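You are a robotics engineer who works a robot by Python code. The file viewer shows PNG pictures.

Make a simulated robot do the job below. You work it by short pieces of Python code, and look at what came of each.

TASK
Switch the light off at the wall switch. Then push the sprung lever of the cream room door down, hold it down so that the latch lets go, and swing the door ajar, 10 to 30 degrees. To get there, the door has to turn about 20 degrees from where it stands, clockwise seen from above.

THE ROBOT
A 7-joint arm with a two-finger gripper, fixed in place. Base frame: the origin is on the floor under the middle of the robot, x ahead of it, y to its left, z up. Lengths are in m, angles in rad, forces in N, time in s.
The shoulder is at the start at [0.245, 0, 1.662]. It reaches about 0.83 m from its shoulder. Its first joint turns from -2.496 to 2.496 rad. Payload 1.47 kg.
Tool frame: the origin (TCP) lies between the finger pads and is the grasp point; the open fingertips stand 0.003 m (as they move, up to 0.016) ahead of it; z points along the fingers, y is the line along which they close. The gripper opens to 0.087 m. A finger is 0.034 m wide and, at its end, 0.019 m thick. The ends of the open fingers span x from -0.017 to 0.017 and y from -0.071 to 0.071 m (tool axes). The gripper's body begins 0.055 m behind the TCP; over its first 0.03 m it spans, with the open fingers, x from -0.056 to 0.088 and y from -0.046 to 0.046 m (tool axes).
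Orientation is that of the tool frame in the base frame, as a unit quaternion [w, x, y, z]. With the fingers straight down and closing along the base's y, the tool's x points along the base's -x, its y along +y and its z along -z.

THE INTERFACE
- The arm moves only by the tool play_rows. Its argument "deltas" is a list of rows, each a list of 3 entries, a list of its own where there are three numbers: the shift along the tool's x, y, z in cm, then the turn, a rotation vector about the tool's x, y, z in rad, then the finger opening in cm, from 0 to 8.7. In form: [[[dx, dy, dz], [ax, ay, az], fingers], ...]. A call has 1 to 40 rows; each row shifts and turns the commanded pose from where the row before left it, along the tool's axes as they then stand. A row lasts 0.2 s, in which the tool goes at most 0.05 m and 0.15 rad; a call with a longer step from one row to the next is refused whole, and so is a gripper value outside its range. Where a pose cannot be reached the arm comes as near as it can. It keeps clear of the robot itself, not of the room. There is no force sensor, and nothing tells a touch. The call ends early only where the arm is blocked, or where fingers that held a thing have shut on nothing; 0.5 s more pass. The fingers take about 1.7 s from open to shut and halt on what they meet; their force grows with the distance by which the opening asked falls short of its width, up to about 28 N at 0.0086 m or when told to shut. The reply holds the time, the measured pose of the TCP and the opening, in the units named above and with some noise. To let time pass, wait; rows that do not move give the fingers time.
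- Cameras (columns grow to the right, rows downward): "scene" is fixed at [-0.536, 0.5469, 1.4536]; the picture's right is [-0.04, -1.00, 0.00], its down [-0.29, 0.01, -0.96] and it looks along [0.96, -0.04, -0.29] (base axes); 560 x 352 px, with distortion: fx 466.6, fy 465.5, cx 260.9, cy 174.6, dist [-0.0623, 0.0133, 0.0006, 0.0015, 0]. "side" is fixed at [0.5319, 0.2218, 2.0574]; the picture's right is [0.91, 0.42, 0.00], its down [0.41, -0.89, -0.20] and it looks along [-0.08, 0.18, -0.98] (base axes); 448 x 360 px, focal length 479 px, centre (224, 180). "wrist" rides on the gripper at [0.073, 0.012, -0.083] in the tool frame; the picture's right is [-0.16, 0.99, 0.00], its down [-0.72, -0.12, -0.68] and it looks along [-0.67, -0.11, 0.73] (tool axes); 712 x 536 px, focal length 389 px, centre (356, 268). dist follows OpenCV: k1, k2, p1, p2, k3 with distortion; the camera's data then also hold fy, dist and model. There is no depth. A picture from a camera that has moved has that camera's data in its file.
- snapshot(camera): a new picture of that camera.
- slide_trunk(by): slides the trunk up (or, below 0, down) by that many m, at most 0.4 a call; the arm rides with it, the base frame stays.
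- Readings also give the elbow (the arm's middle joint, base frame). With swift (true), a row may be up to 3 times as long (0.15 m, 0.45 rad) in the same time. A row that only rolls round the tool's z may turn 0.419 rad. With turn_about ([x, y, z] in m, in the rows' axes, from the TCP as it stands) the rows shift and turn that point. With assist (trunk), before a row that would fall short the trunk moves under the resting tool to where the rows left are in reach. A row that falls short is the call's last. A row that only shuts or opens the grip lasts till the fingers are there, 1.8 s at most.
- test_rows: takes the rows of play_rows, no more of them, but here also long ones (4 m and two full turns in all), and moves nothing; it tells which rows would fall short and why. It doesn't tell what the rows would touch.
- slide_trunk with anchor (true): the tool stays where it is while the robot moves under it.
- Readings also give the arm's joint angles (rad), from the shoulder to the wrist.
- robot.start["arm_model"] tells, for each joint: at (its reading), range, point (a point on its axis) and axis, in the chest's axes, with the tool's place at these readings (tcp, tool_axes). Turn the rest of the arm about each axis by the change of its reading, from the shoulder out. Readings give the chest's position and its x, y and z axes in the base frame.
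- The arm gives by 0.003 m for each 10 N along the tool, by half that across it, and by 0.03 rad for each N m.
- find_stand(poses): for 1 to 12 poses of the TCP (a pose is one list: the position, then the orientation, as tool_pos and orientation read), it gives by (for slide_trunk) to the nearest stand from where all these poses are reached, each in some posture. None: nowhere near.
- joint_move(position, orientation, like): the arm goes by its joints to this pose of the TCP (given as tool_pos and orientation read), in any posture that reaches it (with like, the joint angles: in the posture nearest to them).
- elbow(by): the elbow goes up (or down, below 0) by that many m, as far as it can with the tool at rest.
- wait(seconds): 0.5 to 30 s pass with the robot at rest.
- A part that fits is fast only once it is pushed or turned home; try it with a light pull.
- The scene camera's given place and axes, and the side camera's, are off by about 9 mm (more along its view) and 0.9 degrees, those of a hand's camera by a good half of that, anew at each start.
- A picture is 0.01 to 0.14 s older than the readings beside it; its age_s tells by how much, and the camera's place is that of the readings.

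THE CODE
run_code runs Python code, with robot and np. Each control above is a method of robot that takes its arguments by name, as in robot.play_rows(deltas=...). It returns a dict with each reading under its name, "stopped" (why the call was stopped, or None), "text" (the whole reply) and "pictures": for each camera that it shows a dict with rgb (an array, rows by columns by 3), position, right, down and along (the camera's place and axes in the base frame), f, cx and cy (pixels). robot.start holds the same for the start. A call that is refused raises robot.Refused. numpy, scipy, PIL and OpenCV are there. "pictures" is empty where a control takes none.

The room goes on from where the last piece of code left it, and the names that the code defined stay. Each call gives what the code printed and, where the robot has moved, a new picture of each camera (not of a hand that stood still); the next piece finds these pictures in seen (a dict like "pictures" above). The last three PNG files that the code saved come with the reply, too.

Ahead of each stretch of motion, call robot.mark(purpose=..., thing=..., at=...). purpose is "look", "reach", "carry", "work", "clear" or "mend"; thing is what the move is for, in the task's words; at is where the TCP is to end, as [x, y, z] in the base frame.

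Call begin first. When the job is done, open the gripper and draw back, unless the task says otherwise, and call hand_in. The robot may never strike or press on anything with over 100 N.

Request:
begin()

```text
The code runs in /workdir/runs/start0.
time_s: 0.0
tool_pos: [0.1766, 0.4675, 1.3745]
orientation: [-0.001, 0.001, 1.0, 0.001]
gripper_width: 0.0869
joint angles: [-1.051, 0.653, -0.443, -0.023, 0.302, -0.574, 1.944]
elbow: [0.2333, 0.3173, 1.599]
trunk travel left (down, up): [-0.952, 0.288]
chest position: [0.0005, -0.0001, 1.5759]
chest axes: [[1.0, 0.0002, 0.0], [-0.0002, 1.0, 0.0], [0.0, 0.0, 1.0]]
at 0 s; pictures: scene, wrist, side
```

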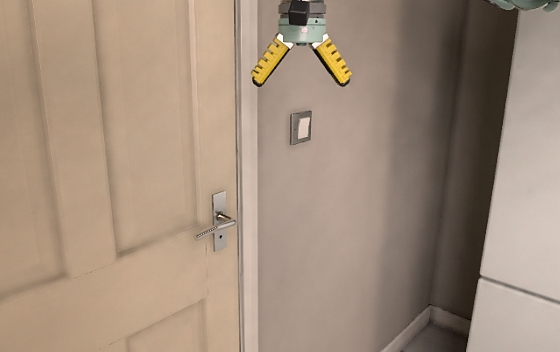

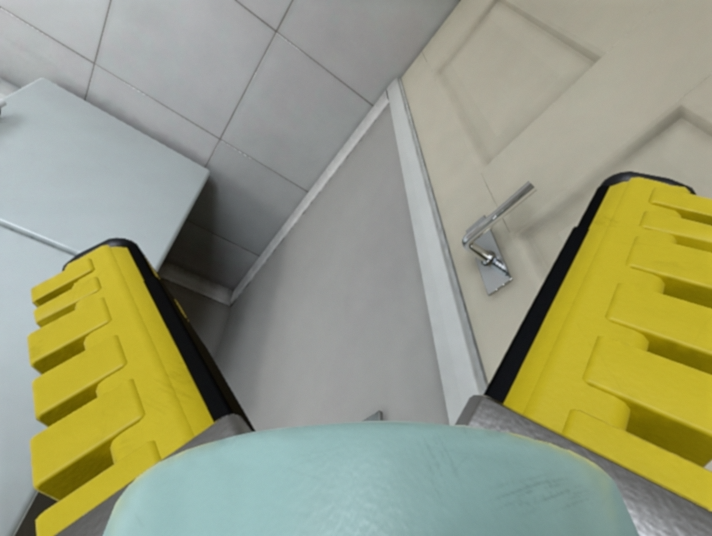

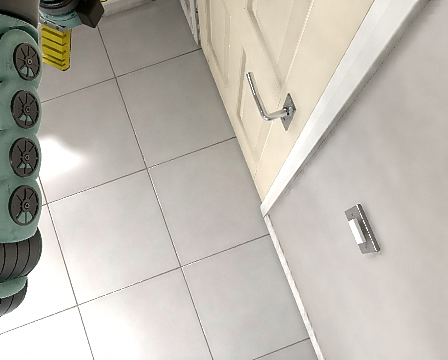

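```python
import json
from PIL import Image
s=robot.start
for k,v in s.items():
    if k!='pictures': print(k, v)
for c,p in s['pictures'].items():
    print(c,{k:(v if k!='rgb' else v.shape) for k,v in p.items()})
    Image.fromarray(p['rgb']).resize((p['rgb'].shape[1]*3,p['rgb'].shape[0]*3),Image.LANCZOS).save(f'{c}0.png')
```

```text
stopped None
text time_s: 0.0
tool_pos: [0.1766, 0.4675, 1.3745]
orientation: [-0.001, 0.001, 1.0, 0.001]
gripper_width: 0.0869
joint angles: [-1.051, 0.653, -0.443, -0.023, 0.302, -0.574, 1.944]
elbow: [0.2333, 0.3173, 1.599]
trunk travel left (down, up): [-0.952, 0.288]
chest position: [0.0005, -0.0001, 1.5759]
chest axes: [[1.0, 0.0002, 0.0], [-0.0002, 1.0, 0.0], [0.0, 0.0, 1.0]]
time_s 0.0
tool_pos [0.1766, 0.4675, 1.3745]
orientation [-0.001, 0.001, 1.0, 0.001]
gripper_width 0.0869
joint angles [-1.051, 0.653, -0.443, -0.023, 0.302, -0.574, 1.944]
elbow [0.2333, 0.3173, 1.599]
trunk travel left (down, up) [-0.952, 0.288]
chest position [0.0005, -0.0001, 1.5759]
chest axes [[1.0, 0.0002, 0.0], [-0.0002, 1.0, 0.0], [0.0, 0.0, 1.0]]
arm_model {'at': [-1.04999, 0.6531, -0.44296, -0.02339, 0.30212, -0.57456, 1.94447], 'range': [[-2.46091, 2.46091], [-0.41888, 0.64577], [-0.62832, 0.62832], [-0.29671, 0.64577], [-2.86234, 2.86234], [-0.68068, 0.68068], [-3.00197, 3.00197]], 'point': [[0.245, 0.0, 0.085], [0.2818, 0.0641, -0.0496], [0.3055, 0.1459, -0.0157], [0.2353, 0.3157, 0.0232], [0.2184, 0.3589, 0.0303], [0.176, 0.4669, -0.0211], [0.1759, 0.4668, -0.0811]], 'axis': [[0.0, 0.0, -1.0], [2.6021, -1.4929, 0.0], [0.377, 0.6571, -1.8509], [3.6217, 1.2274, 1.1735], [-0.361, 0.9201, 0.1519], [2.7926, 1.0962, -0.0021], [-0.0006, -0.0004, -1.0]], 'slides': [False, False, False, False, False, False, False], 'tcp': [0.1758, 0.4668, -0.2035], 'tool_axes':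 [[-1.0, -0.0004, 0.0006], [-0.0004, 1.0, -0.0004], [-0.0006, -0.0004, -1.0]]}
scene {'position': array([-0.536 ,  0.5469,  1.4536]), 'right': array([-0.039 , -0.9992,  0.    ]), 'down': array([-0.2862,  0.0112, -0.9581]), 'along': array([ 0.9574, -0.0374, -0.2864]), 'f': 466.6, 'cx': 260.9, 'cy': 174.6, 'fy': 465.5, 'dist': array([-0.0623,  0.0133,  0.0006,  0.0015,  0.    ]), 'model': 'radial', 'age_s': 0.065, 'rgb': (352, 560, 3)}
wrist {'position': array([0.103 , 0.4798, 1.4576]), 'right': array([ 1.589e-01,  9.873e-01, -2.000e-04]), 'down': array([ 0.7238, -0.1164,  0.6802]), 'along': array([ 0.6715, -0.1083, -0.7331]), 'f': 388.6, 'cx': 356.0, 'cy': 268.0, 'age_s': 0.024, 'rgb': (536, 712, 3)}
side {'position': array([0.5319, 0.2218, 2.0574]), 'right': array([0.9076, 0.4198, 0.    ]), 'down': array([ 0.4113, -0.8893, -0.2   ]), 'along': array([-0.084 ,  0.1815, -0.9798]), 'f': 479.1, 'cx': 224.0, 'cy': 180.0, 'age_s': 0.072, 'rgb': (360, 448, 3)}
at 0 s; pictures: scene0.png, side0.png
```

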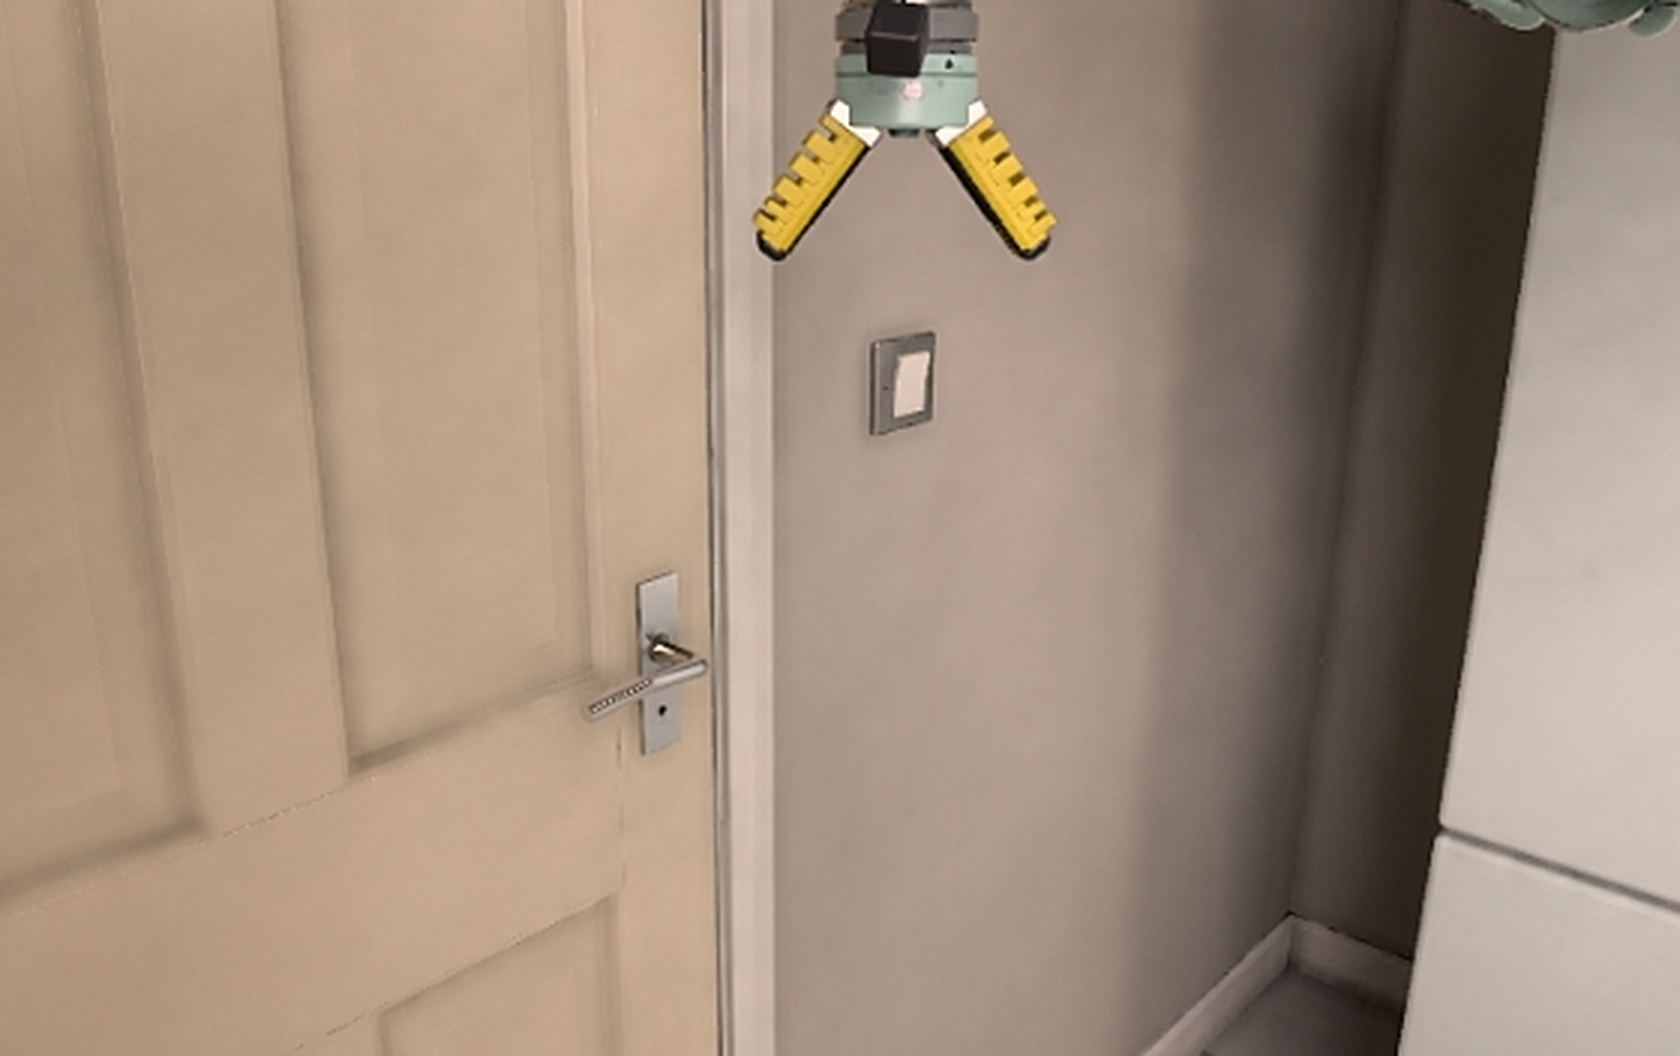

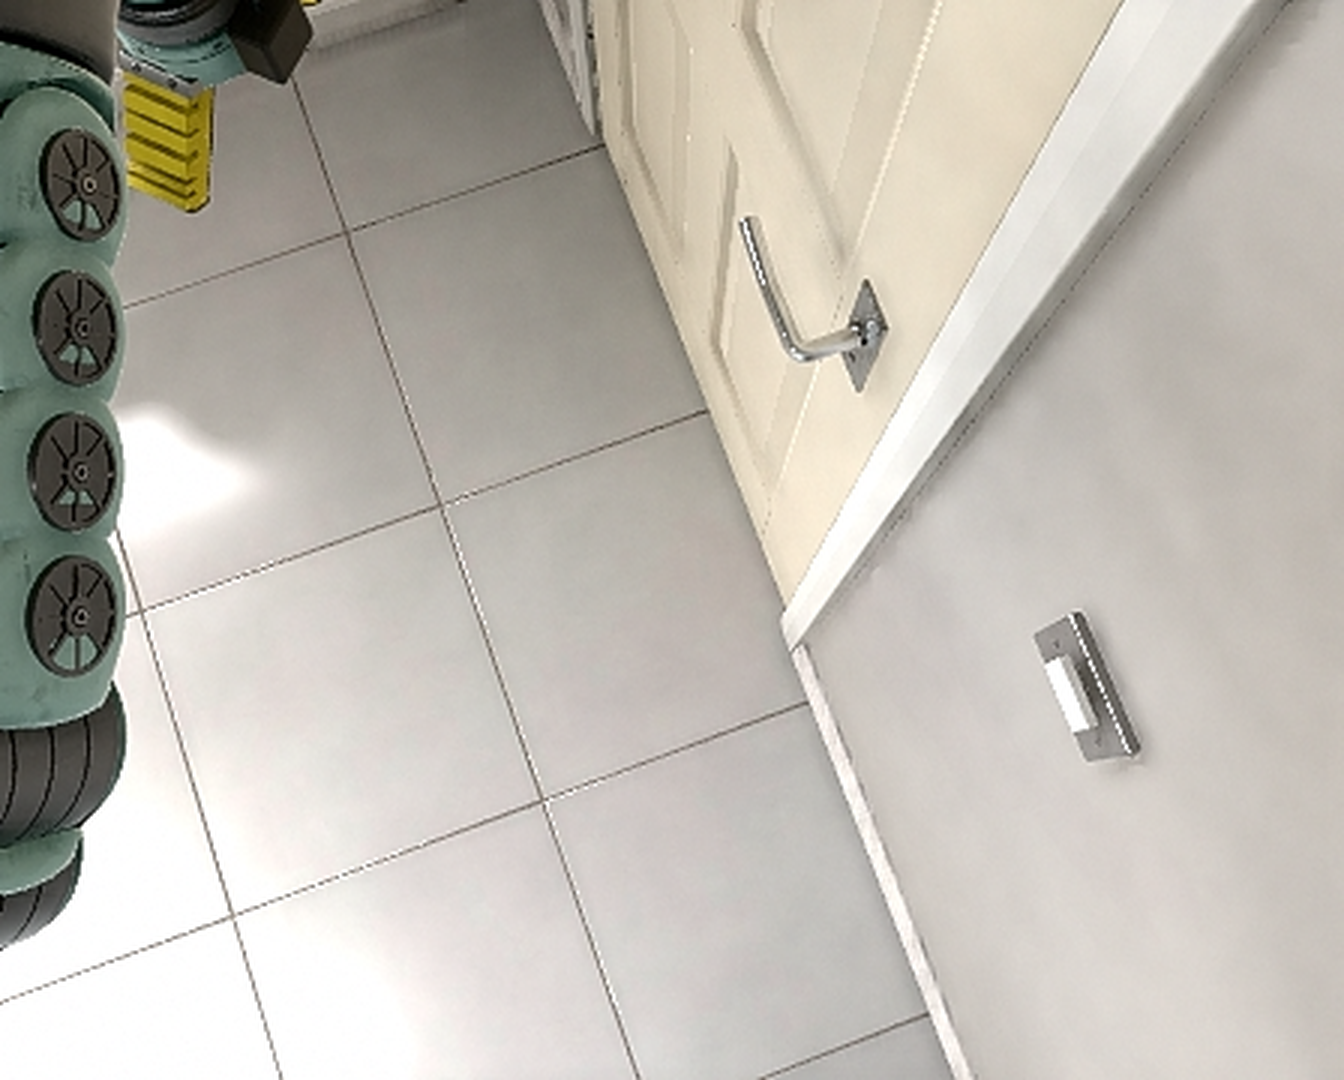

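```python
import cv2
P0=robot.start['pictures']
def crop(p,x0,y0,x1,y1,k,name,grid=True):
    im=cv2.resize(p['rgb'][y0:y1,x0:x1],None,fx=k,fy=k,interpolation=cv2.INTER_CUBIC).copy()
    if grid:
        st=10 if (x1-x0)<160 else 20
        for x in range((x0//st+1)*st,x1,st):
            X=int((x-x0+.5)*k); cv2.line(im,(X,0),(X,8),(255,0,0),1); cv2.putText(im,str(x),(X-12,22),0,0.4,(255,0,0),1)
        for y in range((y0//st+1)*st,y1,st):
            Y=int((y-y0+.5)*k); cv2.line(im,(0,Y),(8,Y),(255,0,0),1); cv2.putText(im,str(y),(10,Y+4),0,0.4,(255,0,0),1)
    if name: Image.fromarray(im).save(name)
    return im
a=crop(P0['scene'],275,100,325,155,14,None); b=crop(P0['side'],335,200,390,255,14,None)
Image.fromarray(np.hstack([a,b])).save('a.png')
a=crop(P0['scene'],185,180,255,260,9,None); b=crop(P0['side'],235,60,305,140,9,None);c=crop(P0['wrist'],450,170,570,290+0,6,None)
Image.fromarray(np.hstack([a,b])).save('b.png')
crop(P0['wrist'],440,165,560,305,8,'c.png');
```

```text
at 0 s; pictures: a.png, b.png, c.png
```

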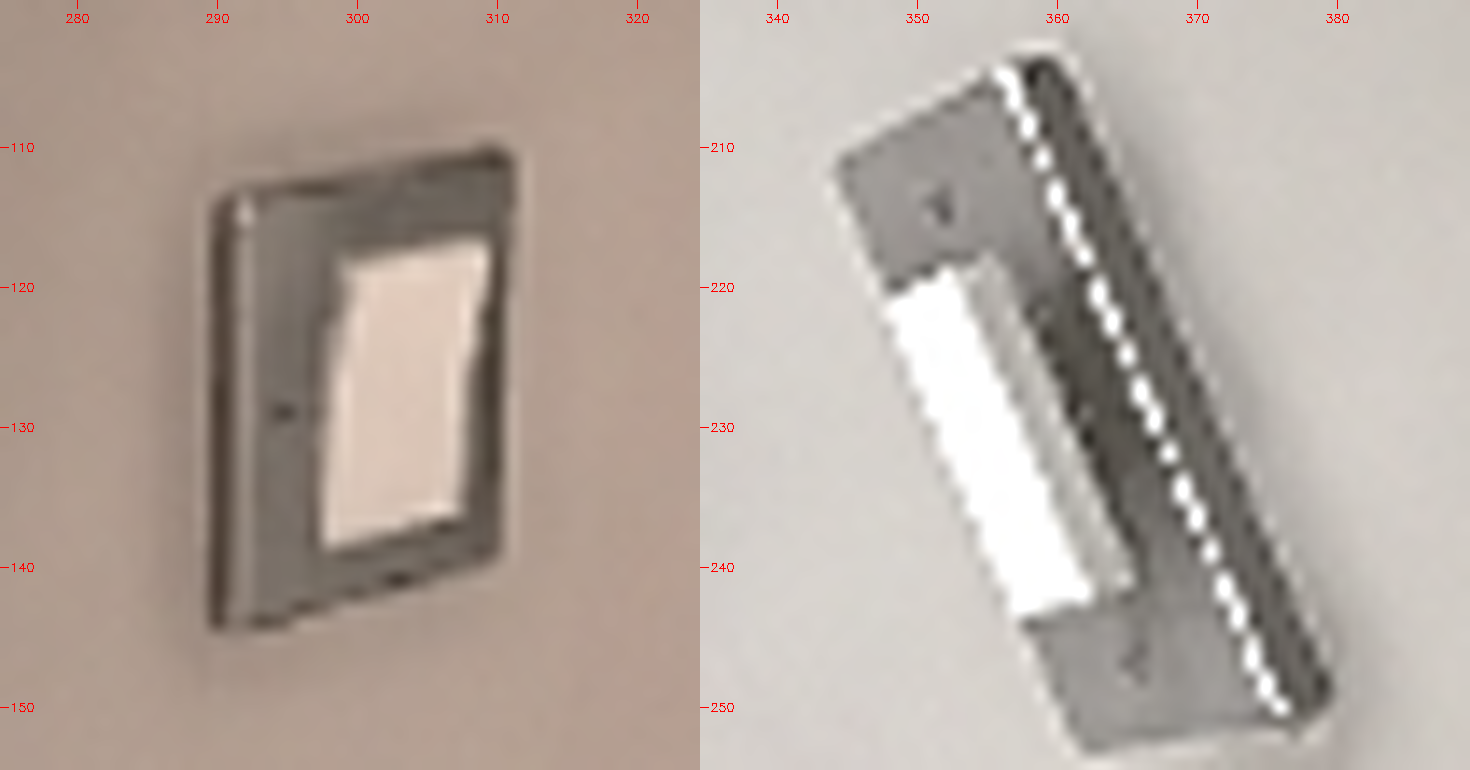

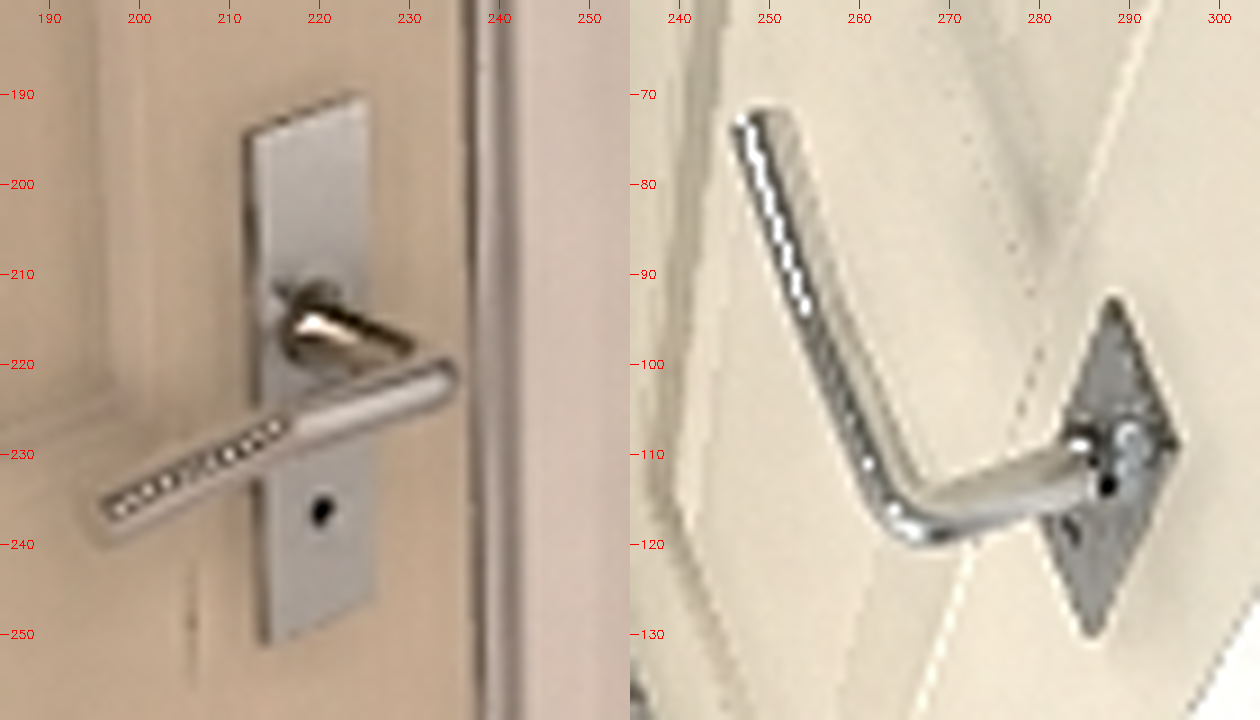

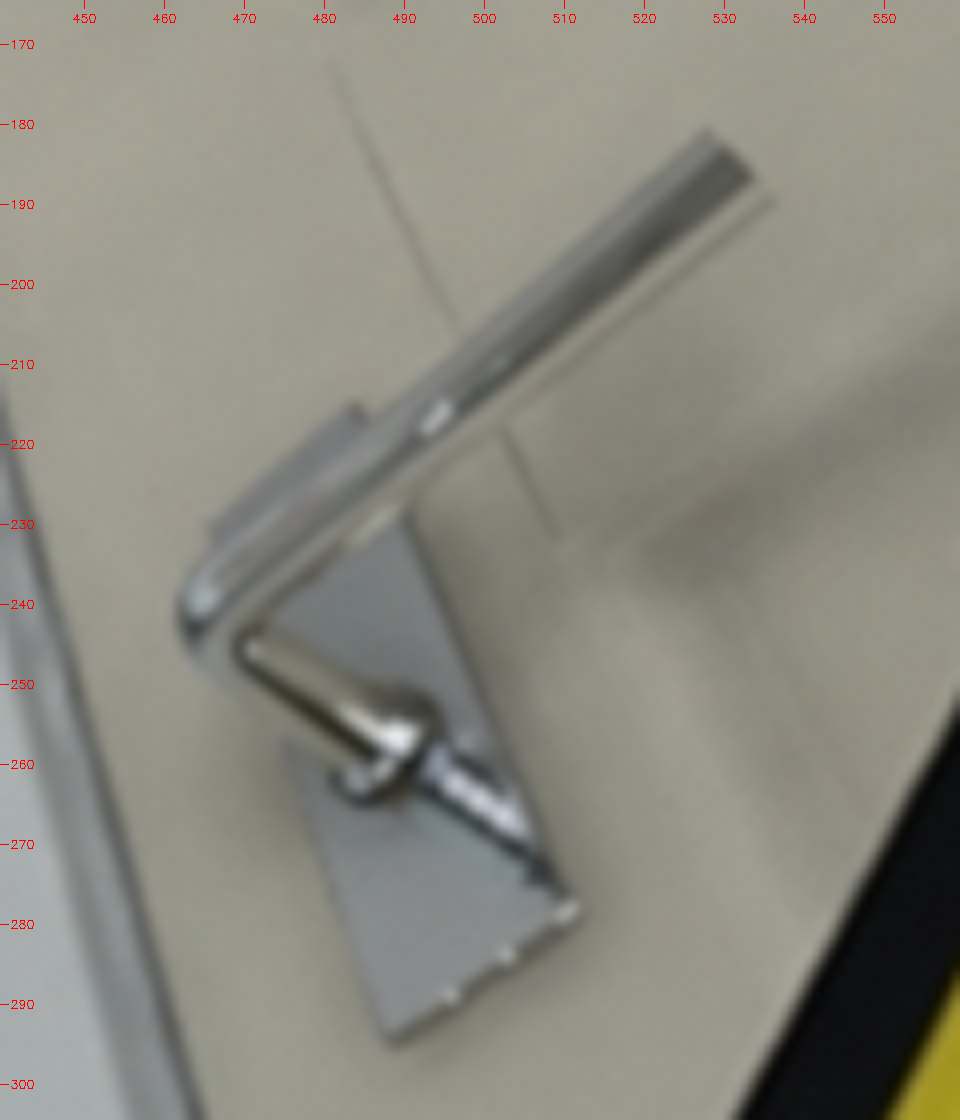

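```python
from scipy.spatial.transform import Rotation as Rot
np.set_printoptions(precision=4,suppress=True,linewidth=150)
def ray(p,u,v):
    if 'dist' in p:
        K=np.array([[p['f'],0,p['cx']],[0,p['fy'],p['cy']],[0,0,1]])
        x,y=cv2.undistortPoints(np.array([[[u,v]]],float),K,np.array(p['dist']))[0,0]
    else:
        x,y=(u+.5-p['cx'])/p['f'],(v+.5-p['cy'])/p['f']
    d=x*np.array(p['right'])+y*np.array(p['down'])+np.array(p['along'])
    return np.array(p['position']),d/np.linalg.norm(d)
def proj(p,X):
    d=np.array(X)-p['position']; z=d@p['along']; x=d@p['right']/z; y=d@p['down']/z
    if 'dist' in p:
        k1,k2,p1,p2,k3=p['dist']; r2=x*x+y*y; r=1+k1*r2+k2*r2*r2
        x,y=x*r+2*p1*x*y+p2*(r2+2*x*x), y*r+p1*(r2+2*y*y)+2*p2*x*y
        return np.array([p['f']*x+p['cx'],p['fy']*y+p['cy']])
    return np.array([p['f']*x+p['cx']-.5,p['f']*y+p['cy']-.5])
def tri(obs):
    A=np.zeros((3,3));b=np.zeros(3)
    for p,u,v in obs:
        o,d=ray(p,u,v);M=np.eye(3)-np.outer(d,d);A+=M;b+=M@o
    X=np.linalg.solve(A,b)
    return X,[np.round(proj(p,X)-[u,v],1).tolist() for p,u,v in obs]
def onz(p,u,v,z=0):
    o,d=ray(p,u,v);return o+d*(z-o[2])/d[2]
S,D,W=P0['scene'],P0['side'],P0['wrist']
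pts={'sw_TL':[(S,292,113.5),(D,356,204.5)],'sw_TR':[(S,311,110.5),(D,376.5,251)],'sw_BL':[(S,292,144.5),(D,344,211)],'sw_BR':[(S,310,139),(D,362,253)],
'screwL':[(S,294.7,128.8),(D,351.6,214.2)],
'rk_TL':[(S,299,118.5),(D,352.5,218.5)],'rk_TR':[(S,309.3,116.6),(D,362.5,242)],
'lev_tip':[(S,196,237.5),(D,249.3,72),(W,532,185)],'lev_bend':[(S,233,222),(D,266,117),(W,466,243)],'lev_root':[(S,219,216),(D,285.5,111),(W,488,258)],
'pl_TL':[(S,212.5,194.3),(D,288.3,92.5),(W,512,278)],'pl_TR':[(S,225.3,190),(D,295.3,109),(W,488.3,295.5)],'pl_BL':[(S,214.5,251.3),(W,484,215)],'pl_BR':[(S,226.3,246),(D,285.8,131),(W,465.5,230.5)]}
T={}
for k,o in pts.items():
    T[k],e=tri(o);print(k,T[k],e)
for uv in [(605/3,147/3),(708/3,411/3),(785/3,612/3),(806/3,704/3),(929/3,1015/3),(349/3,233/3),(441/3,505/3),(543/3,799/3),(232/3,914/3),(143/3,610/3)]:
    print(uv,onz(D,uv[0]-.33,uv[1]-.33))
for uv in [(277,32),(221,138),(372,104),(306,190),(94,64),(401,78),(459,0)]:
    print(uv,onz(W,*uv))
```

```text
sw_TL [0.6834 0.4209 1.2575] [[-1.4, -0.4], [-1.3, 1.9]]
sw_TR [0.743  0.3626 1.256 ] [[-1.5, -0.4], [-1.6, 2.1]]
sw_BL [0.6834 0.4204 1.1738] [[-1.7, -0.5], [-1.5, 2.1]]
sw_BR [0.7417 0.363  1.1755] [[-1.4, -0.3], [-1.3, 1.8]]
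screwL [0.6908 0.4122 1.215 ] [[-1.4, -0.4], [-1.3, 1.8]]
rk_TL [0.6899 0.4005 1.2427] [[-1.1, -0.3], [-1.0, 1.4]]
rk_TR [0.7197 0.3697 1.2427] [[-1.4, -0.3], [-1.3, 1.8]]
lev_tip [0.3907 0.6562 1.0361] [[-2.5, 0.1], [-2.0, 2.1], [0.4, 2.8]]
lev_bend [0.4692 0.5763 1.038 ] [[-1.7, 0.3], [-1.3, 1.0], [-0.6, 1.9]]
lev_root [0.503  0.6087 1.0388] [[-1.0, 0.7], [-1.1, 0.4], [-0.4, 2.3]]
pl_TL [0.4924 0.6245 1.0966] [[-2.2, 1.1], [-2.1, 1.2], [-0.6, 4.3]]
pl_TR [0.5205 0.596  1.0976] [[-2.2, 1.0], [-2.1, 1.5], [-0.4, 4.0]]
pl_BL [0.4804 0.6195 0.9597] [[-0.5, -0.2], [-1.0, -0.2]]
pl_BR [0.5204 0.595  0.9511] [[-1.4, 1.0], [-1.5, 0.5], [-0.4, 3.0]]
(201.66666666666666, 49.0) [0.002  1.1223 0.    ]
(236.0, 137.0) [0.3229 0.8028 0.    ]
(261.6666666666667, 204.0) [0.5494 0.5747 0.    ]
(268.6666666666667, 234.66666666666666) [0.6304 0.466  0.    ]
(309.6666666666667, 338.3333333333333) [0.9542 0.148  0.    ]
(116.33333333333333, 77.66666666666667) [-0.2921  0.8298  0.    ]
(147.0, 168.33333333333334) [0.0267 0.5078 0.    ]
(181.0, 266.3333333333333) [0.3479 0.1882 0.    ]
(77.33333333333333, 304.6666666666667) [ 0.0248 -0.1343  0.    ]
(47.666666666666664, 203.33333333333334) [-0.2946  0.1875  0.    ]
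(277, 32) [0.3585 0.1779 0.    ]
(221, 138) [ 0.673  -0.1448  0.    ]
(372, 104) [0.6374 0.4549 0.    ]
(306, 190) [0.9535 0.126  0.    ]
(94, 64) [ 0.3513 -0.4727  0.    ]
(401, 78) [0.5645 0.5675 0.    ]
(459, 0) [0.3646 0.7647 0.    ]
at 0 s; pictures: none, as the robot has not moved
```

```python
n=np.array([1,1,0])/2**.5; t=np.array([-1,1,0])/2**.5; ez=np.array([0,0,1.])
def q_of(R):
    x,y,z,w=Rot.from_matrix(R).as_quat(); return [w,x,y,z]
def R_of(q): return Rot.from_quat([q[1],q[2],q[3],q[0]]).as_matrix()
def frame(z,x):
    z=z/np.linalg.norm(z); x=x-z*(x@z); x/=np.linalg.norm(x); return np.column_stack([x,np.cross(z,x),z])
def rot(a,ang): return Rot.from_rotvec(np.array(a)/np.linalg.norm(a)*ang).as_matrix()
def pose(p,R): return [float(v) for v in list(p)+q_of(R)]
for k,v in T.items(): print(k, round(v@n,4), round(v@t,4), round(v[2],4))
sw=np.array([0.705,0.385,1.233]); root=T['lev_bend']; H=np.array([0.0,1.115,0])
for name,xx in [('x=t',t),('x=-t',-t),('x=up',ez),('x=down',-ez)]:
    R=frame(n,xx)
    print(name,'switch',robot.find_stand(poses=[pose(sw-0.12*n,R),pose(sw,R)])['text'])
    if name in('x=t','x=-t'):
        g=root+0.07*t
        Rl=rot(n,-np.radians(40)); g2=root+Rl@(g-root); Rd=rot(ez,-np.radians(20))
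        ps=[pose(g-0.1*n,R),pose(g,R),pose(g2,Rl@R),pose(H+Rd@(g2-H),Rd@Rl@R),pose(H+Rd@(g-H),Rd@R),pose(H+Rd@(g-0.08*n-H),Rd@R)]
        print(g2)
        print('  lever',robot.find_stand(poses=ps)['text'])
        print('  all',robot.find_stand(poses=ps+[pose(sw-0.12*n,R),pose(sw,R)])['text'])
```

```text
sw_TL 0.7808 -0.1856 1.2575
sw_TR 0.7818 -0.269 1.256
sw_BL 0.7805 -0.186 1.1738
sw_BR 0.7811 -0.2678 1.1755
screwL 0.7799 -0.197 1.215
rk_TL 0.771 -0.2046 1.2427
rk_TR 0.7703 -0.2475 1.2427
lev_tip 0.7402 0.1877 1.0361
lev_bend 0.7393 0.0758 1.038
lev_root 0.7861 0.0748 1.0388
pl_TL 0.7898 0.0934 1.0966
pl_TR 0.7895 0.0533 1.0976
pl_BL 0.7777 0.0984 0.9597
pl_BR 0.7887 0.0528 0.9511
x=t switch by: -0.2
[0.4313 0.6142 0.993 ]
  lever by: -0.5
  all by: -0.5
x=-t switch by: -0.2
[0.4313 0.6142 0.993 ]
  lever by: -0.5
  all by: -0.5
x=up switch by: -0.2
x=down switch by: -0.2
at 0 s; pictures: scene, wrist, side
```

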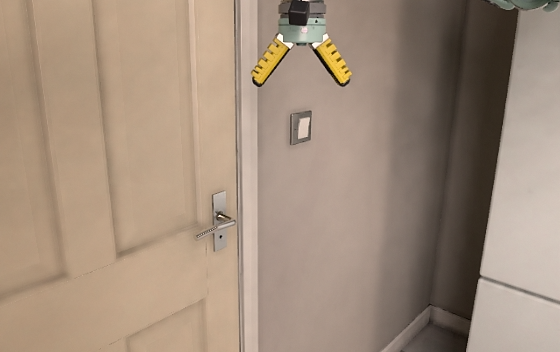

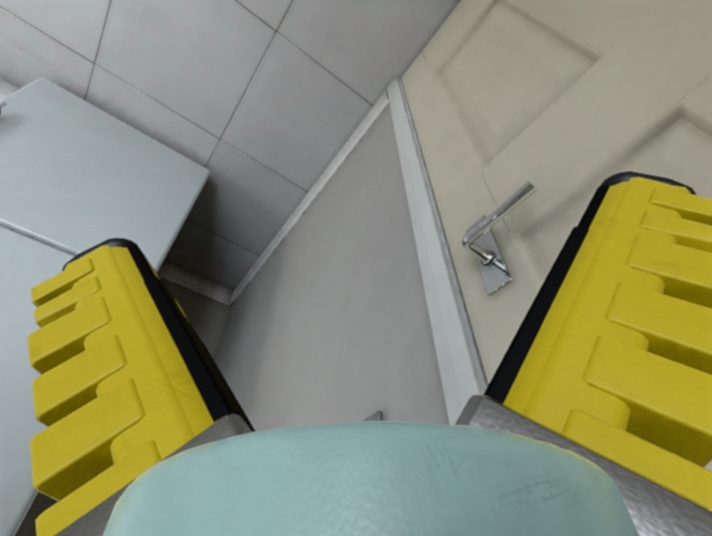

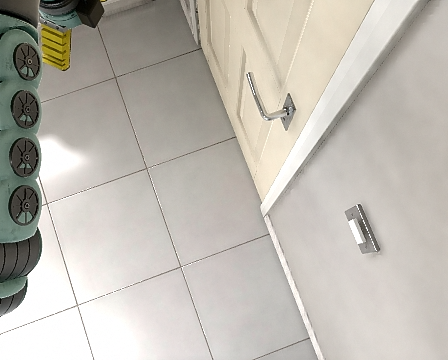

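```python
from scipy.optimize import least_squares, minimize
AM=robot.start['arm_model']; q0=np.array(AM['at']); RNG=np.array(AM['range']); PT=np.array(AM['point']); AX=np.array(AM['axis'])
def fk(q,cz=1.5759,allp=False):
    R=np.eye(3);p=np.zeros(3);ps=[]
    for i in range(7):
        ps.append(R@PT[i]+p+[0,0,cz])
        Ri=cv2.Rodrigues(AX[i]*(q[i]-q0[i]))[0]
        p=p+R@(PT[i]-Ri@PT[i]);R=R@Ri
    P=R@np.array(AM['tcp'])+p+[0,0,cz];RR=R@np.array(AM['tool_axes']).T
    return (P,RR,np.array(ps)) if allp else (P,RR)
mid=RNG.mean(1);half=(RNG[:,1]-RNG[:,0])/2
def ik(p,R,cz,qi,w=0.002):
    def f(q):
        P,RR=fk(q,cz)
        return np.r_[P-p,0.3*cv2.Rodrigues(RR@R.T)[0].ravel(),w*((q-mid)/half)**3]
    r=least_squares(f,np.clip(qi,RNG[:,0]+1e-4,RNG[:,1]-1e-4),bounds=(RNG[:,0],RNG[:,1]),max_nfev=60)
    return r.x,np.linalg.norm(r.fun[:6])
print(fk(q0))
rng=np.random.default_rng(0)
def sols(p,R,cz,N=6):
    out=[]
    for i in range(N):
        q,e=ik(p,R,cz,q0 if i==0 else mid+half*rng.uniform(-.8,.8,7))
        if e<0.002 and not any(np.abs(q-o).max()<0.15 for o in out): out.append(q)
    return out
R=frame(n,t)
for dz in (-0.2,-0.3,-0.4,-0.5):
    print('dz',dz)
    for p in (sw-0.12*n,sw-0.015*n):
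        for q in sols(p,R,1.5759+dz): print('  ',p,q,np.abs((q-mid)/half).max().round(2),fk(q,1.5759+dz,True)[2][3])
```

```text
(array([0.1758, 0.4668, 1.3724]), array([[-1.    , -0.0004, -0.0006],
       [-0.0004,  1.    , -0.0004],
       [ 0.0006, -0.0004, -1.    ]]))
dz -0.2
   [0.6201 0.3001 1.233 ] [ 1.7295 -0.2249 -0.4331 -0.1892  0.0777  0.024  -1.011 ] 0.77 [0.4161 0.0364 1.1656]
   [0.6201 0.3001 1.233 ] [-0.9267  0.1455  0.3584  0.3735 -2.6771  0.129  -1.3566] 0.94 [0.427  0.0705 1.1143]
   [0.6201 0.3001 1.233 ] [-0.7287  0.1806  0.361   0.5998  0.4162 -0.4146  2.0896] 0.9 [0.4538 0.047  1.1256]
   [0.6944 0.3744 1.233 ] [-0.2809  0.2495 -0.2866  0.443   0.0948 -0.3583  1.1156] 0.57 [0.4392 0.1829 1.1408]
   [0.6944 0.3744 1.233 ] [-1.1731  0.2682  0.3428  0.194  -2.0689  0.0494 -2.1799] 0.73 [0.4284 0.1817 1.1588]
dz -0.3
   [0.6201 0.3001 1.233 ] [-0.313   0.3061 -0.4716  0.633  -0.3299 -0.6368  0.915 ] 0.97 [0.4095 0.2341 1.0999]
   [0.6201 0.3001 1.233 ] [-0.6898  0.337   0.4551  0.6202  0.8109 -0.5318  2.2506] 0.95 [0.5146 0.0564 1.1121]
   [0.6201 0.3001 1.233 ] [-0.9532  0.2739  0.4161  0.3957 -2.5424  0.2815 -1.4079] 0.89 [0.4735 0.1168 1.0746]
   [0.6944 0.3744 1.233 ] [-0.2887  0.3451 -0.3332  0.466  -0.0943 -0.4658  1.2649] 0.68 [0.4693 0.2086 1.0998]
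dz -0.4
   [0.6201 0.3001 1.233 ] [-0.213   0.458  -0.5633  0.58   -0.6112 -0.6807  1.0558] 1.0 [0.4389 0.2359 1.0866]
   [0.6201 0.3001 1.233 ] [-1.0401  0.4361  0.4263  0.3506 -2.5198  0.3926 -1.6045] 0.88 [0.4902 0.1783 1.0647]
   [0.6201 0.3001 1.233 ] [-0.7674  0.4772  0.4905  0.559   1.0241 -0.5981  2.1295] 0.88 [0.53   0.0862 1.093 ]
   [0.6944 0.3744 1.233 ] [-0.2304  0.4665 -0.3599  0.4281 -0.1564 -0.5217  1.4577] 0.77 [0.5042 0.2086 1.0806]
   [0.6944 0.3744 1.233 ] [-1.1374  0.4923  0.3546  0.1662 -2.5406  0.2203 -2.0016] 0.89 [0.4654 0.2332 1.0981]
   [0.6944 0.3744 1.233 ] [-0.9184  0.4776  0.3458  0.4009  0.5553 -0.4873  1.6065] 0.72 [0.5092 0.1818 1.0877]
dz -0.5
   [0.6201 0.3001 1.233 ] [ 0.0769  0.6077 -0.5132  0.4707 -0.1641 -0.6807  1.7134] 1.0 [0.5144 0.1605 1.0666]
   [0.6201 0.3001 1.233 ] [-1.0115  0.5948  0.3062  0.2715 -2.7568  0.4425 -1.7992] 0.96 [0.4854 0.2185 1.0715]
   [0.6201 0.3001 1.233 ] [-0.9586  0.5993  0.4497  0.457   0.7798 -0.661   1.7153] 0.97 [0.5076 0.1532 1.0664]
   [0.6944 0.3744 1.233 ] [-0.5875  0.59    0.0168  0.3607  0.2317 -0.5472  1.5807] 0.9 [0.5259 0.2037 1.0747]
   [0.6944 0.3744 1.233 ] [-1.0006  0.6193  0.3126  0.2954  0.386  -0.497   1.3587] 0.95 [0.4865 0.2105 1.0885]
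   [0.6944 0.3744 1.233 ] [-0.8686  0.6025  0.1516  0.128  -2.8369  0.2588 -1.8632] 0.99 [0.4898 0.2337 1.083 ]
at 0 s; pictures: none, as the robot has not moved
```

```python
def interp(p0,R0,p1,R1,N,ease=True):
    rv=Rot.from_matrix(R1@R0.T).as_rotvec(); out=[]
    for i in range(1,N+1):
        s=i/N
        if ease: s=0.5*s+0.5*(3*s*s-2*s**3)
        out.append((p0+(p1-p0)*s,Rot.from_rotvec(rv*s).as_matrix()@R0))
    return out
def rows(p0,R0,path,g):
    out=[];g=np.broadcast_to(g,len(path))
    for (p,R),gi in zip(path,g):
        out.append([(100*R0.T@(p-p0)).tolist(),Rot.from_matrix(R0.T@R).as_rotvec().tolist(),float(gi)]);p0,R0=p,R
    return out
def ikloc(p,R,cz,qi):
    def f(q):
        P,RR=fk(q,cz)
        return np.r_[P-p,0.3*cv2.Rodrigues(RR@R.T)[0].ravel(),0.002*((q-mid)/half)**3,0.004*(q-qi)*np.linalg.norm(AX,axis=1)]
    r=least_squares(f,np.clip(qi,RNG[:,0]+1e-4,RNG[:,1]-1e-4),bounds=(RNG[:,0],RNG[:,1]),max_nfev=40)
    return r.x,np.linalg.norm(r.fun[:6])
def sim(path,cz,q,every=3):
    for i,(p,R) in enumerate(path):
        q,e=ikloc(p,R,cz,q)
        if i%every==every-1 or i==len(path)-1: print('   ',i,p,q.round(2),'m',np.abs((q-mid)/half).max().round(2),'e',round(e,4),'elb',fk(q,cz,True)[2][3].round(2))
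    return q
pS=np.array(robot.start['tool_pos']);RS=R_of(robot.start['orientation']);Rn=frame(n,t)
dz=-0.2
path=interp(pS+dz*ez,RS,sw-0.09*n,Rn,18)
q=sim(path,1.5759+dz,q0)
print(robot.test_rows(deltas=rows(pS+dz*ez,RS,path,8.7))['text'])
g=root+0.075*t
def leverpath(g,R,a=40,d=20):
    ps=[]
    for x in np.linspace(0,a,6)[1:]:
        Rl=rot(n,-np.radians(x));ps.append((root+Rl@(g-root),Rl@R))
    for x,y in zip(np.linspace(0,d,7)[1:],[a,a,a*.66,a*.33,0,0]):
        Rl=rot(n,-np.radians(y));Rd=rot(ez,-np.radians(x));ps.append((H+Rd@(root+Rl@(g-root)-H),Rd@Rl@R))
    ps.append((ps[-1][0]-0.08*ps[-1][1][:,2],ps[-1][1]))
    return ps
for dz2 in (-0.4,-0.5,-0.6):
    print(dz2)
    p1=sw-0.09*n+(dz2-dz)*ez
    pa=interp(p1,Rn,g-0.08*n,Rn,6)+[(g,Rn)]+leverpath(g,Rn)
    sim(pa,1.5759+dz2,q,2)
```

```text
2 [0.2325 0.4499 1.1815] [-0.68  0.65 -0.63  0.07  0.24 -0.61  2.09] m 1.0 e 0.021 elb [0.29 0.29 1.37]
    5 [0.3143 0.4242 1.1918] [-0.53  0.65 -0.63  0.08  0.1  -0.59  2.04] m 1.0 e 0.0824 elb [0.33 0.28 1.37]
    8 [0.409  0.3944 1.2038] [-0.31  0.65 -0.63  0.06  0.01 -0.49  1.97] m 1.0 e 0.1359 elb [0.39 0.25 1.37]
    11 [0.5037 0.3647 1.2157] [-0.31  0.65 -0.63 -0.19 -0.95 -0.1   3.  ] m 1.0 e 0.1445 elb [0.39 0.25 1.37]
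    14 [0.5854 0.339  1.226 ] [-0.03  0.65 -0.63 -0.3   0.45  0.29  1.61] m 1.0 e 0.0491 elb [0.45 0.21 1.37]
    17 [0.6414 0.3214 1.233 ] [ 0.01  0.65 -0.57 -0.3   0.37  0.33  1.7 ] m 1.0 e 0.0157 elb [0.48 0.19 1.38]
would fall short: row 3, 4, 5, 6, 7, 8, 9, 10, 11, 12, 13, 14, 15, 16, 17, 18 (row 3: joint 3, 6 at its end (1 is at the shoulder); short by 0.021 m and 0.07 rad; another posture of the arm reaches the last pose; with assist the robot looks for a place from which the rows are in reach)
-0.4
    1 [0.5579 0.3959 1.0345] [-0.25  0.65 -0.58 -0.3   0.72  0.33  1.5 ] m 1.0 e 0.0199 elb [0.42 0.24 1.18]
    3 [0.4431 0.4983 1.0365] [-0.7   0.64 -0.48 -0.28  1.06  0.32  1.18] m 0.99 e 0.0001 elb [0.33 0.3  1.19]
    5 [0.3596 0.5728 1.038 ] [-1.01  0.56 -0.33 -0.17  1.19  0.32  0.73] m 0.85 e 0.0001 elb [0.3  0.34 1.15]
    7 [0.4167 0.6288 1.0276] [-1.32  0.47  0.   -0.01  1.27  0.19  0.21] m 0.67 e 0.0003 elb [0.31 0.34 1.08]
    9 [0.4207 0.6248 1.0075] [-1.35  0.45  0.03  0.01  1.27  0.18 -0.06] m 0.62 e 0.0007 elb [0.31 0.34 1.06]
    11 [0.4286 0.617  0.9898] [-1.35  0.44  0.04 -0.    1.15  0.18 -0.2 ] m 0.62 e 0.0001 elb [0.32 0.33 1.06]
    13 [0.3678 0.5706 0.9898] [-1.43  0.51 -0.01 -0.16  1.02  0.32  0.13] m 0.75 e 0.0001 elb [0.27 0.35 1.11]
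    15 [0.294  0.5448 1.0209] [-1.55  0.54 -0.06 -0.19  1.26  0.41  0.53] m 0.81 e 0.0001 elb [0.21 0.35 1.14]
    17 [0.225  0.5163 1.038 ] [-1.67  0.54 -0.09 -0.17  1.48  0.48  0.63] m 0.8 e 0.0 elb [0.16 0.34 1.13]
    18 [0.1524 0.4825 1.038 ] [-1.8   0.53 -0.12 -0.16  1.59  0.53  0.61] m 0.78 e 0.0 elb [0.1  0.32 1.13]
-0.5
    1 [0.5579 0.3959 0.9641] [-0.31  0.65 -0.53 -0.3   0.67  0.33  1.5 ] m 1.0 e 0.0419 elb [0.42 0.25 1.09]
    3 [0.4431 0.4983 1.0069] [-1.4   0.65  0.13 -0.3   0.45  0.33  1.18] m 1.0 e 0.0401 elb [0.33 0.32 1.12]
    5 [0.3596 0.5728 1.038 ] [-2.17  0.65  0.54 -0.08  0.89  0.13  0.38] m 1.0 e 0.0001 elb [0.23 0.28 1.08]
    7 [0.4167 0.6288 1.0276] [-1.62  0.57  0.22 -0.05  1.32  0.13  0.07] m 0.85 e 0.0 elb [0.29 0.33 1.05]
    9 [0.4207 0.6248 1.0075] [-1.64  0.56  0.25 -0.05  1.22  0.13 -0.1 ] m 0.83 e 0.0 elb [0.29 0.33 1.05]
    11 [0.4286 0.617  0.9898] [-1.68  0.55  0.29 -0.06  1.11  0.12 -0.25] m 0.82 e 0.0 elb [0.29 0.33 1.04]
    13 [0.3678 0.5706 0.9898] [-2.06  0.59  0.46 -0.09  0.99  0.19 -0.2 ] m 0.89 e 0.0001 elb [0.23 0.3  1.06]
    15 [0.294  0.5448 1.0209] [-2.26  0.6   0.47 -0.09  1.18  0.28  0.06] m 0.92 e 0.0001 elb [0.18 0.29 1.07]
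    17 [0.225  0.5163 1.038 ] [-2.36  0.59  0.41 -0.07  1.35  0.38  0.15] m 0.96 e 0.0 elb [0.13 0.29 1.06]
    18 [0.1524 0.4825 1.038 ] [-2.46  0.6   0.37 -0.09  1.37  0.44  0.2 ] m 1.0 e 0.0001 elb [0.08 0.27 1.07]
-0.6
    1 [0.5579 0.3959 0.8937] [-0.39  0.65 -0.46 -0.3   0.61  0.33  1.49] m 1.0 e 0.0635 elb [0.43 0.26 0.99]
    3 [0.4431 0.4983 0.9773] [-2.12  0.65  0.63 -0.03  1.3   0.05 -0.08] m 1.0 e 0.0535 elb [0.27 0.27 0.97]
    5 [0.3596 0.5728 1.038 ] [-2.1   0.57  0.47  0.06  2.17  0.15 -0.77] m 0.86 e 0.0001 elb [0.22 0.3  0.95]
    7 [0.4167 0.6288 1.0276] [-1.38  0.6   0.05 -0.02  1.83  0.17 -0.46] m 0.92 e 0.0002 elb [0.31 0.34 0.98]
    9 [0.4207 0.6248 1.0075] [-1.23  0.55 -0.06  0.04  1.97  0.2  -0.88] m 0.82 e 0.0001 elb [0.32 0.34 0.94]
    11 [0.4286 0.617  0.9898] [-1.1   0.52 -0.14  0.07  1.97  0.22 -1.19] m 0.77 e 0.0001 elb [0.34 0.34 0.92]
    13 [0.3678 0.5706 0.9898] [-1.09  0.48 -0.27  0.16  1.87  0.34 -1.34] m 0.7 e 0.0 elb [0.29 0.34 0.89]
    15 [0.294  0.5448 1.0209] [-1.36  0.52 -0.2   0.16  1.79  0.42 -0.9 ] m 0.76 e 0.0001 elb [0.22 0.35 0.92]
    17 [0.225  0.5163 1.038 ] [-1.63  0.56 -0.11  0.13  1.67  0.49 -0.61] m 0.83 e 0.0001 elb [0.16 0.34 0.95]
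    18 [0.1524 0.4825 1.038 ] [-1.8   0.56 -0.11  0.12  1.58  0.53 -0.6 ] m 0.85 e 0.0001 elb [0.11 0.32 0.95]
at 0 s; pictures: scene, wrist, side
```

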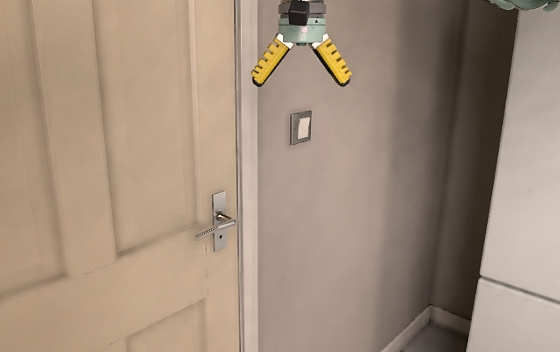

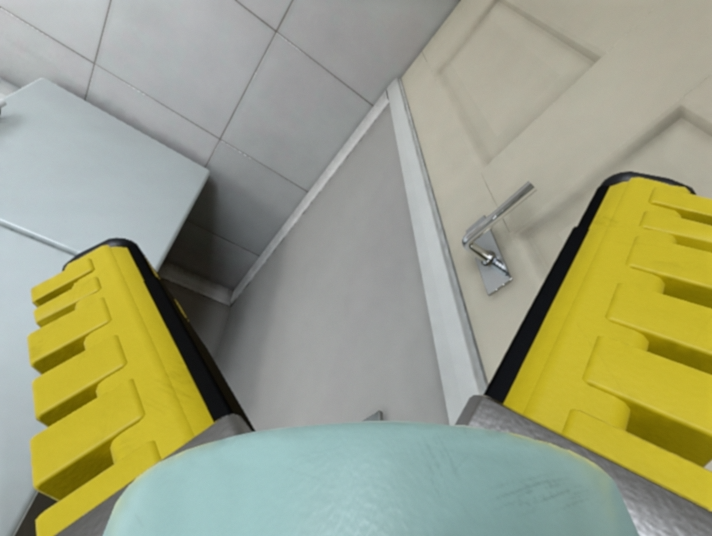

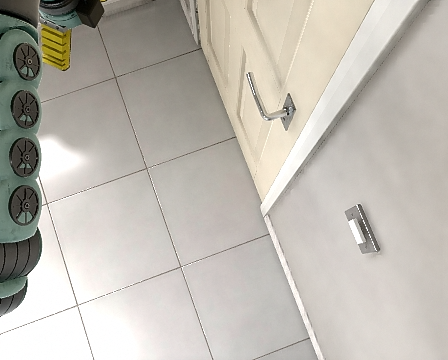

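```python
qsw=np.array([-0.2809,0.2495,-0.2866,0.443,0.0948,-0.3583,1.1156])
for dz in (-0.15,-0.2,-0.25):
    cz=1.5759+dz
    qa,e=ik(sw-0.085*n,Rn,cz,qsw);print('dz',dz,qa,e)
    sim(interp(sw-0.085*n,Rn,sw-0.012*n,Rn,4),cz,qa,4)
    jp=[fk(q0+(qa-q0)*s,cz) for s in np.linspace(0,1,21)[1:]]
    print(np.array([np.r_[p,p@n] for p,R in jp[1::2]]))
    print(robot.test_rows(deltas=rows(pS+dz*ez,RS,jp+[(sw-0.085*n,Rn),(sw-0.012*n,Rn)],8.7))['text'])
dz=-0.2;qa,e=ik(sw-0.085*n,Rn,1.5759+dz,qsw)
for dz2 in (-0.4,-0.45,-0.5):
    print(dz2)
    p1=sw-0.1*n+(dz2-dz)*ez
    pa=interp(p1,Rn,g-0.08*n,Rn,6)+[(g,Rn)]+leverpath(g,Rn)
    sim(pa,1.5759+dz2,qa,2)
```

```text
dz -0.15 [-0.1829  0.1244 -0.3279  0.5109  0.2972 -0.3801  0.8138] 1.1921322722490638e-05
    3 [0.6965 0.3765 1.233 ] [-0.2   0.21 -0.3   0.39  0.23 -0.28  0.94] m 0.48 e 0.0 elb [0.43 0.17 1.18]
[[0.1866 0.5042 1.2147 0.4884]
 [0.2095 0.5381 1.2139 0.5286]
 [0.2466 0.5655 1.2181 0.5742]
 [0.2975 0.5825 1.2248 0.6223]
 [0.36   0.5851 1.2317 0.6683]
 [0.4295 0.5697 1.2367 0.7065]
 [0.4995 0.5345 1.2388 0.7312]
 [0.5631 0.4797 1.238  0.7374]
 [0.6134 0.4082 1.2354 0.7224]
 [0.6449 0.3249 1.233  0.6858]]
every row is in reach
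dz -0.2 [-0.2426  0.1748 -0.3561  0.551   0.1137 -0.4545  0.9419] 2.0465373460999296e-05
    3 [0.6965 0.3765 1.233 ] [-0.25  0.25 -0.32  0.43  0.08 -0.35  1.08] m 0.55 e 0.0 elb [0.44 0.18 1.15]
[[0.1874 0.5054 1.1709 0.4899]
 [0.2107 0.5398 1.1759 0.5307]
 [0.2472 0.5672 1.1859 0.5759]
 [0.2971 0.5839 1.1985 0.6229]
 [0.3581 0.5862 1.2114 0.6677]
 [0.4262 0.5709 1.2224 0.705 ]
 [0.4956 0.5361 1.2301 0.7295]
 [0.5596 0.4816 1.234  0.7363]
 [0.6113 0.4098 1.2345 0.7221]
 [0.6449 0.3249 1.233  0.6858]]
every row is in reach
dz -0.25 [-0.2797  0.2371 -0.3876  0.5737 -0.0534 -0.523   1.0113] 3.0059640211196307e-05
    3 [0.6965 0.3765 1.233 ] [-0.27  0.29 -0.34  0.45 -0.03 -0.41  1.17] m 0.6 e 0.0 elb [0.45 0.2  1.12]
[[0.1895 0.5061 1.127  0.4918]
 [0.2139 0.5404 1.138  0.5334]
 [0.2505 0.5671 1.1539 0.5781]
 [0.2993 0.5829 1.1727 0.6238]
 [0.3585 0.5845 1.192  0.6668]
 [0.4245 0.569  1.2094 0.7025]
 [0.4925 0.5346 1.2231 0.7262]
 [0.5561 0.4809 1.2317 0.7333]
 [0.6089 0.4098 1.2349 0.7203]
 [0.6449 0.3249 1.233  0.6858]]
every row is in reach
-0.4
    1 [0.5529 0.3909 1.0345] [-0.64  0.17 -0.41  0.58 -0.28 -0.41  0.95] m 0.86 e 0.0001 elb [0.29 0.23 0.93]
    3 [0.441  0.4962 1.0365] [-1.12  0.25 -0.38  0.47 -1.   -0.31  1.56] m 0.62 e 0.0002 elb [0.21 0.26 0.95]
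    5 [0.3596 0.5728 1.038 ] [-1.5   0.33 -0.18  0.3  -1.35 -0.34  2.39] m 0.8 e 0.0002 elb [0.18 0.3  0.97]
    7 [0.4167 0.6288 1.0276] [-1.39  0.41 -0.14  0.08 -1.66 -0.29  3.  ] m 1.0 e 0.0066 elb [0.23 0.33 1.03]
    9 [0.4207 0.6248 1.0075] [-1.34  0.41 -0.16  0.02 -1.85 -0.3   3.  ] m 1.0 e 0.0035 elb [0.24 0.33 1.03]
    11 [0.4286 0.617  0.9898] [-1.32  0.4  -0.16 -0.01 -1.97 -0.31  2.9 ] m 0.97 e 0.0001 elb [0.25 0.33 1.03]
    13 [0.3678 0.5706 0.9898] [-1.2   0.32 -0.37  0.12 -1.97 -0.39  2.43] m 0.81 e 0.0001 elb [0.2  0.29 0.99]
    15 [0.294  0.5448 1.0209] [-1.46  0.33 -0.34  0.17 -1.89 -0.48  2.72] m 0.91 e 0.0001 elb [0.14 0.28 0.99]
    17 [0.225  0.5163 1.038 ] [-1.72  0.37 -0.26  0.15 -1.83 -0.57  2.96] m 0.99 e 0.0001 elb [0.09 0.28 1.01]
    18 [0.1524 0.4825 1.038 ] [-1.9   0.38 -0.25  0.14 -1.83 -0.63  2.99] m 1.0 e 0.0001 elb [0.04 0.25 1.01]
-0.45
    1 [0.5529 0.3909 0.9993] [-0.66  0.19 -0.42  0.59 -0.34 -0.44  0.95] m 0.88 e 0.0001 elb [0.3  0.24 0.89]
    3 [0.441  0.4962 1.0217] [-1.14  0.28 -0.38  0.48 -0.99 -0.36  1.48] m 0.66 e 0.0002 elb [0.21 0.28 0.92]
    5 [0.3596 0.5728 1.038 ] [-1.46  0.36 -0.22  0.33 -1.28 -0.37  2.16] m 0.72 e 0.0001 elb [0.18 0.31 0.95]
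    7 [0.4167 0.6288 1.0276] [-1.41  0.44 -0.13  0.11 -1.45 -0.29  2.71] m 0.9 e 0.0001 elb [0.23 0.34 1.01]
    9 [0.4207 0.6248 1.0075] [-1.4   0.43 -0.13  0.11 -1.51 -0.29  2.51] m 0.84 e 0.0 elb [0.23 0.34 0.99]
    11 [0.4286 0.617  0.9898] [-1.38  0.4  -0.13  0.13 -1.52 -0.28  2.22] m 0.74 e 0.0001 elb [0.24 0.33 0.97]
    13 [0.3678 0.5706 0.9898] [-1.42  0.34 -0.24  0.23 -1.6  -0.37  1.95] m 0.65 e 0.0 elb [0.18 0.3  0.94]
    15 [0.294  0.5448 1.0209] [-1.65  0.37 -0.21  0.23 -1.69 -0.47  2.41] m 0.8 e 0.0001 elb [0.12 0.3  0.95]
    17 [0.225  0.5163 1.038 ] [-1.84  0.4  -0.18  0.19 -1.76 -0.56  2.74] m 0.91 e 0.0001 elb [0.08 0.28 0.98]
    18 [0.1524 0.4825 1.038 ] [-1.99  0.41 -0.19  0.17 -1.81 -0.62  2.78] m 0.93 e 0.0001 elb [0.03 0.25 0.98]
-0.5
    1 [0.5529 0.3909 0.9641] [-0.68  0.22 -0.42  0.6  -0.39 -0.46  0.96] m 0.89 e 0.0001 elb [0.3  0.25 0.85]
    3 [0.441  0.4962 1.0069] [-1.15  0.32 -0.37  0.49 -1.   -0.4   1.42] m 0.67 e 0.0001 elb [0.21 0.29 0.89]
    5 [0.3596 0.5728 1.038 ] [-1.44  0.4  -0.23  0.34 -1.22 -0.4   2.01] m 0.67 e 0.0001 elb [0.18 0.32 0.93]
    7 [0.4167 0.6288 1.0276] [-1.4   0.47 -0.13  0.15 -1.24 -0.32  2.41] m 0.8 e 0.0 elb [0.23 0.35 0.98]
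    9 [0.4207 0.6248 1.0075] [-1.37  0.45 -0.15  0.17 -1.27 -0.31  2.14] m 0.71 e 0.0 elb [0.24 0.34 0.96]
    11 [0.4286 0.617  0.9898] [-1.3   0.42 -0.19  0.19 -1.3  -0.31  1.84] m 0.61 e 0.0001 elb [0.24 0.34 0.94]
    13 [0.3678 0.5706 0.9898] [-1.42  0.38 -0.25  0.27 -1.49 -0.39  1.71] m 0.58 e 0.0 elb [0.18 0.31 0.91]
    15 [0.294  0.5448 1.0209] [-1.66  0.41 -0.21  0.25 -1.64 -0.48  2.23] m 0.74 e 0.0001 elb [0.12 0.31 0.93]
    17 [0.225  0.5163 1.038 ] [-1.85  0.44 -0.18  0.19 -1.74 -0.56  2.6 ] m 0.87 e 0.0001 elb [0.07 0.29 0.95]
    18 [0.1524 0.4825 1.038 ] [-2.    0.45 -0.19  0.17 -1.82 -0.62  2.64] m 0.91 e 0.0001 elb [0.03 0.26 0.96]
at 0 s; pictures: scene, wrist, side
```

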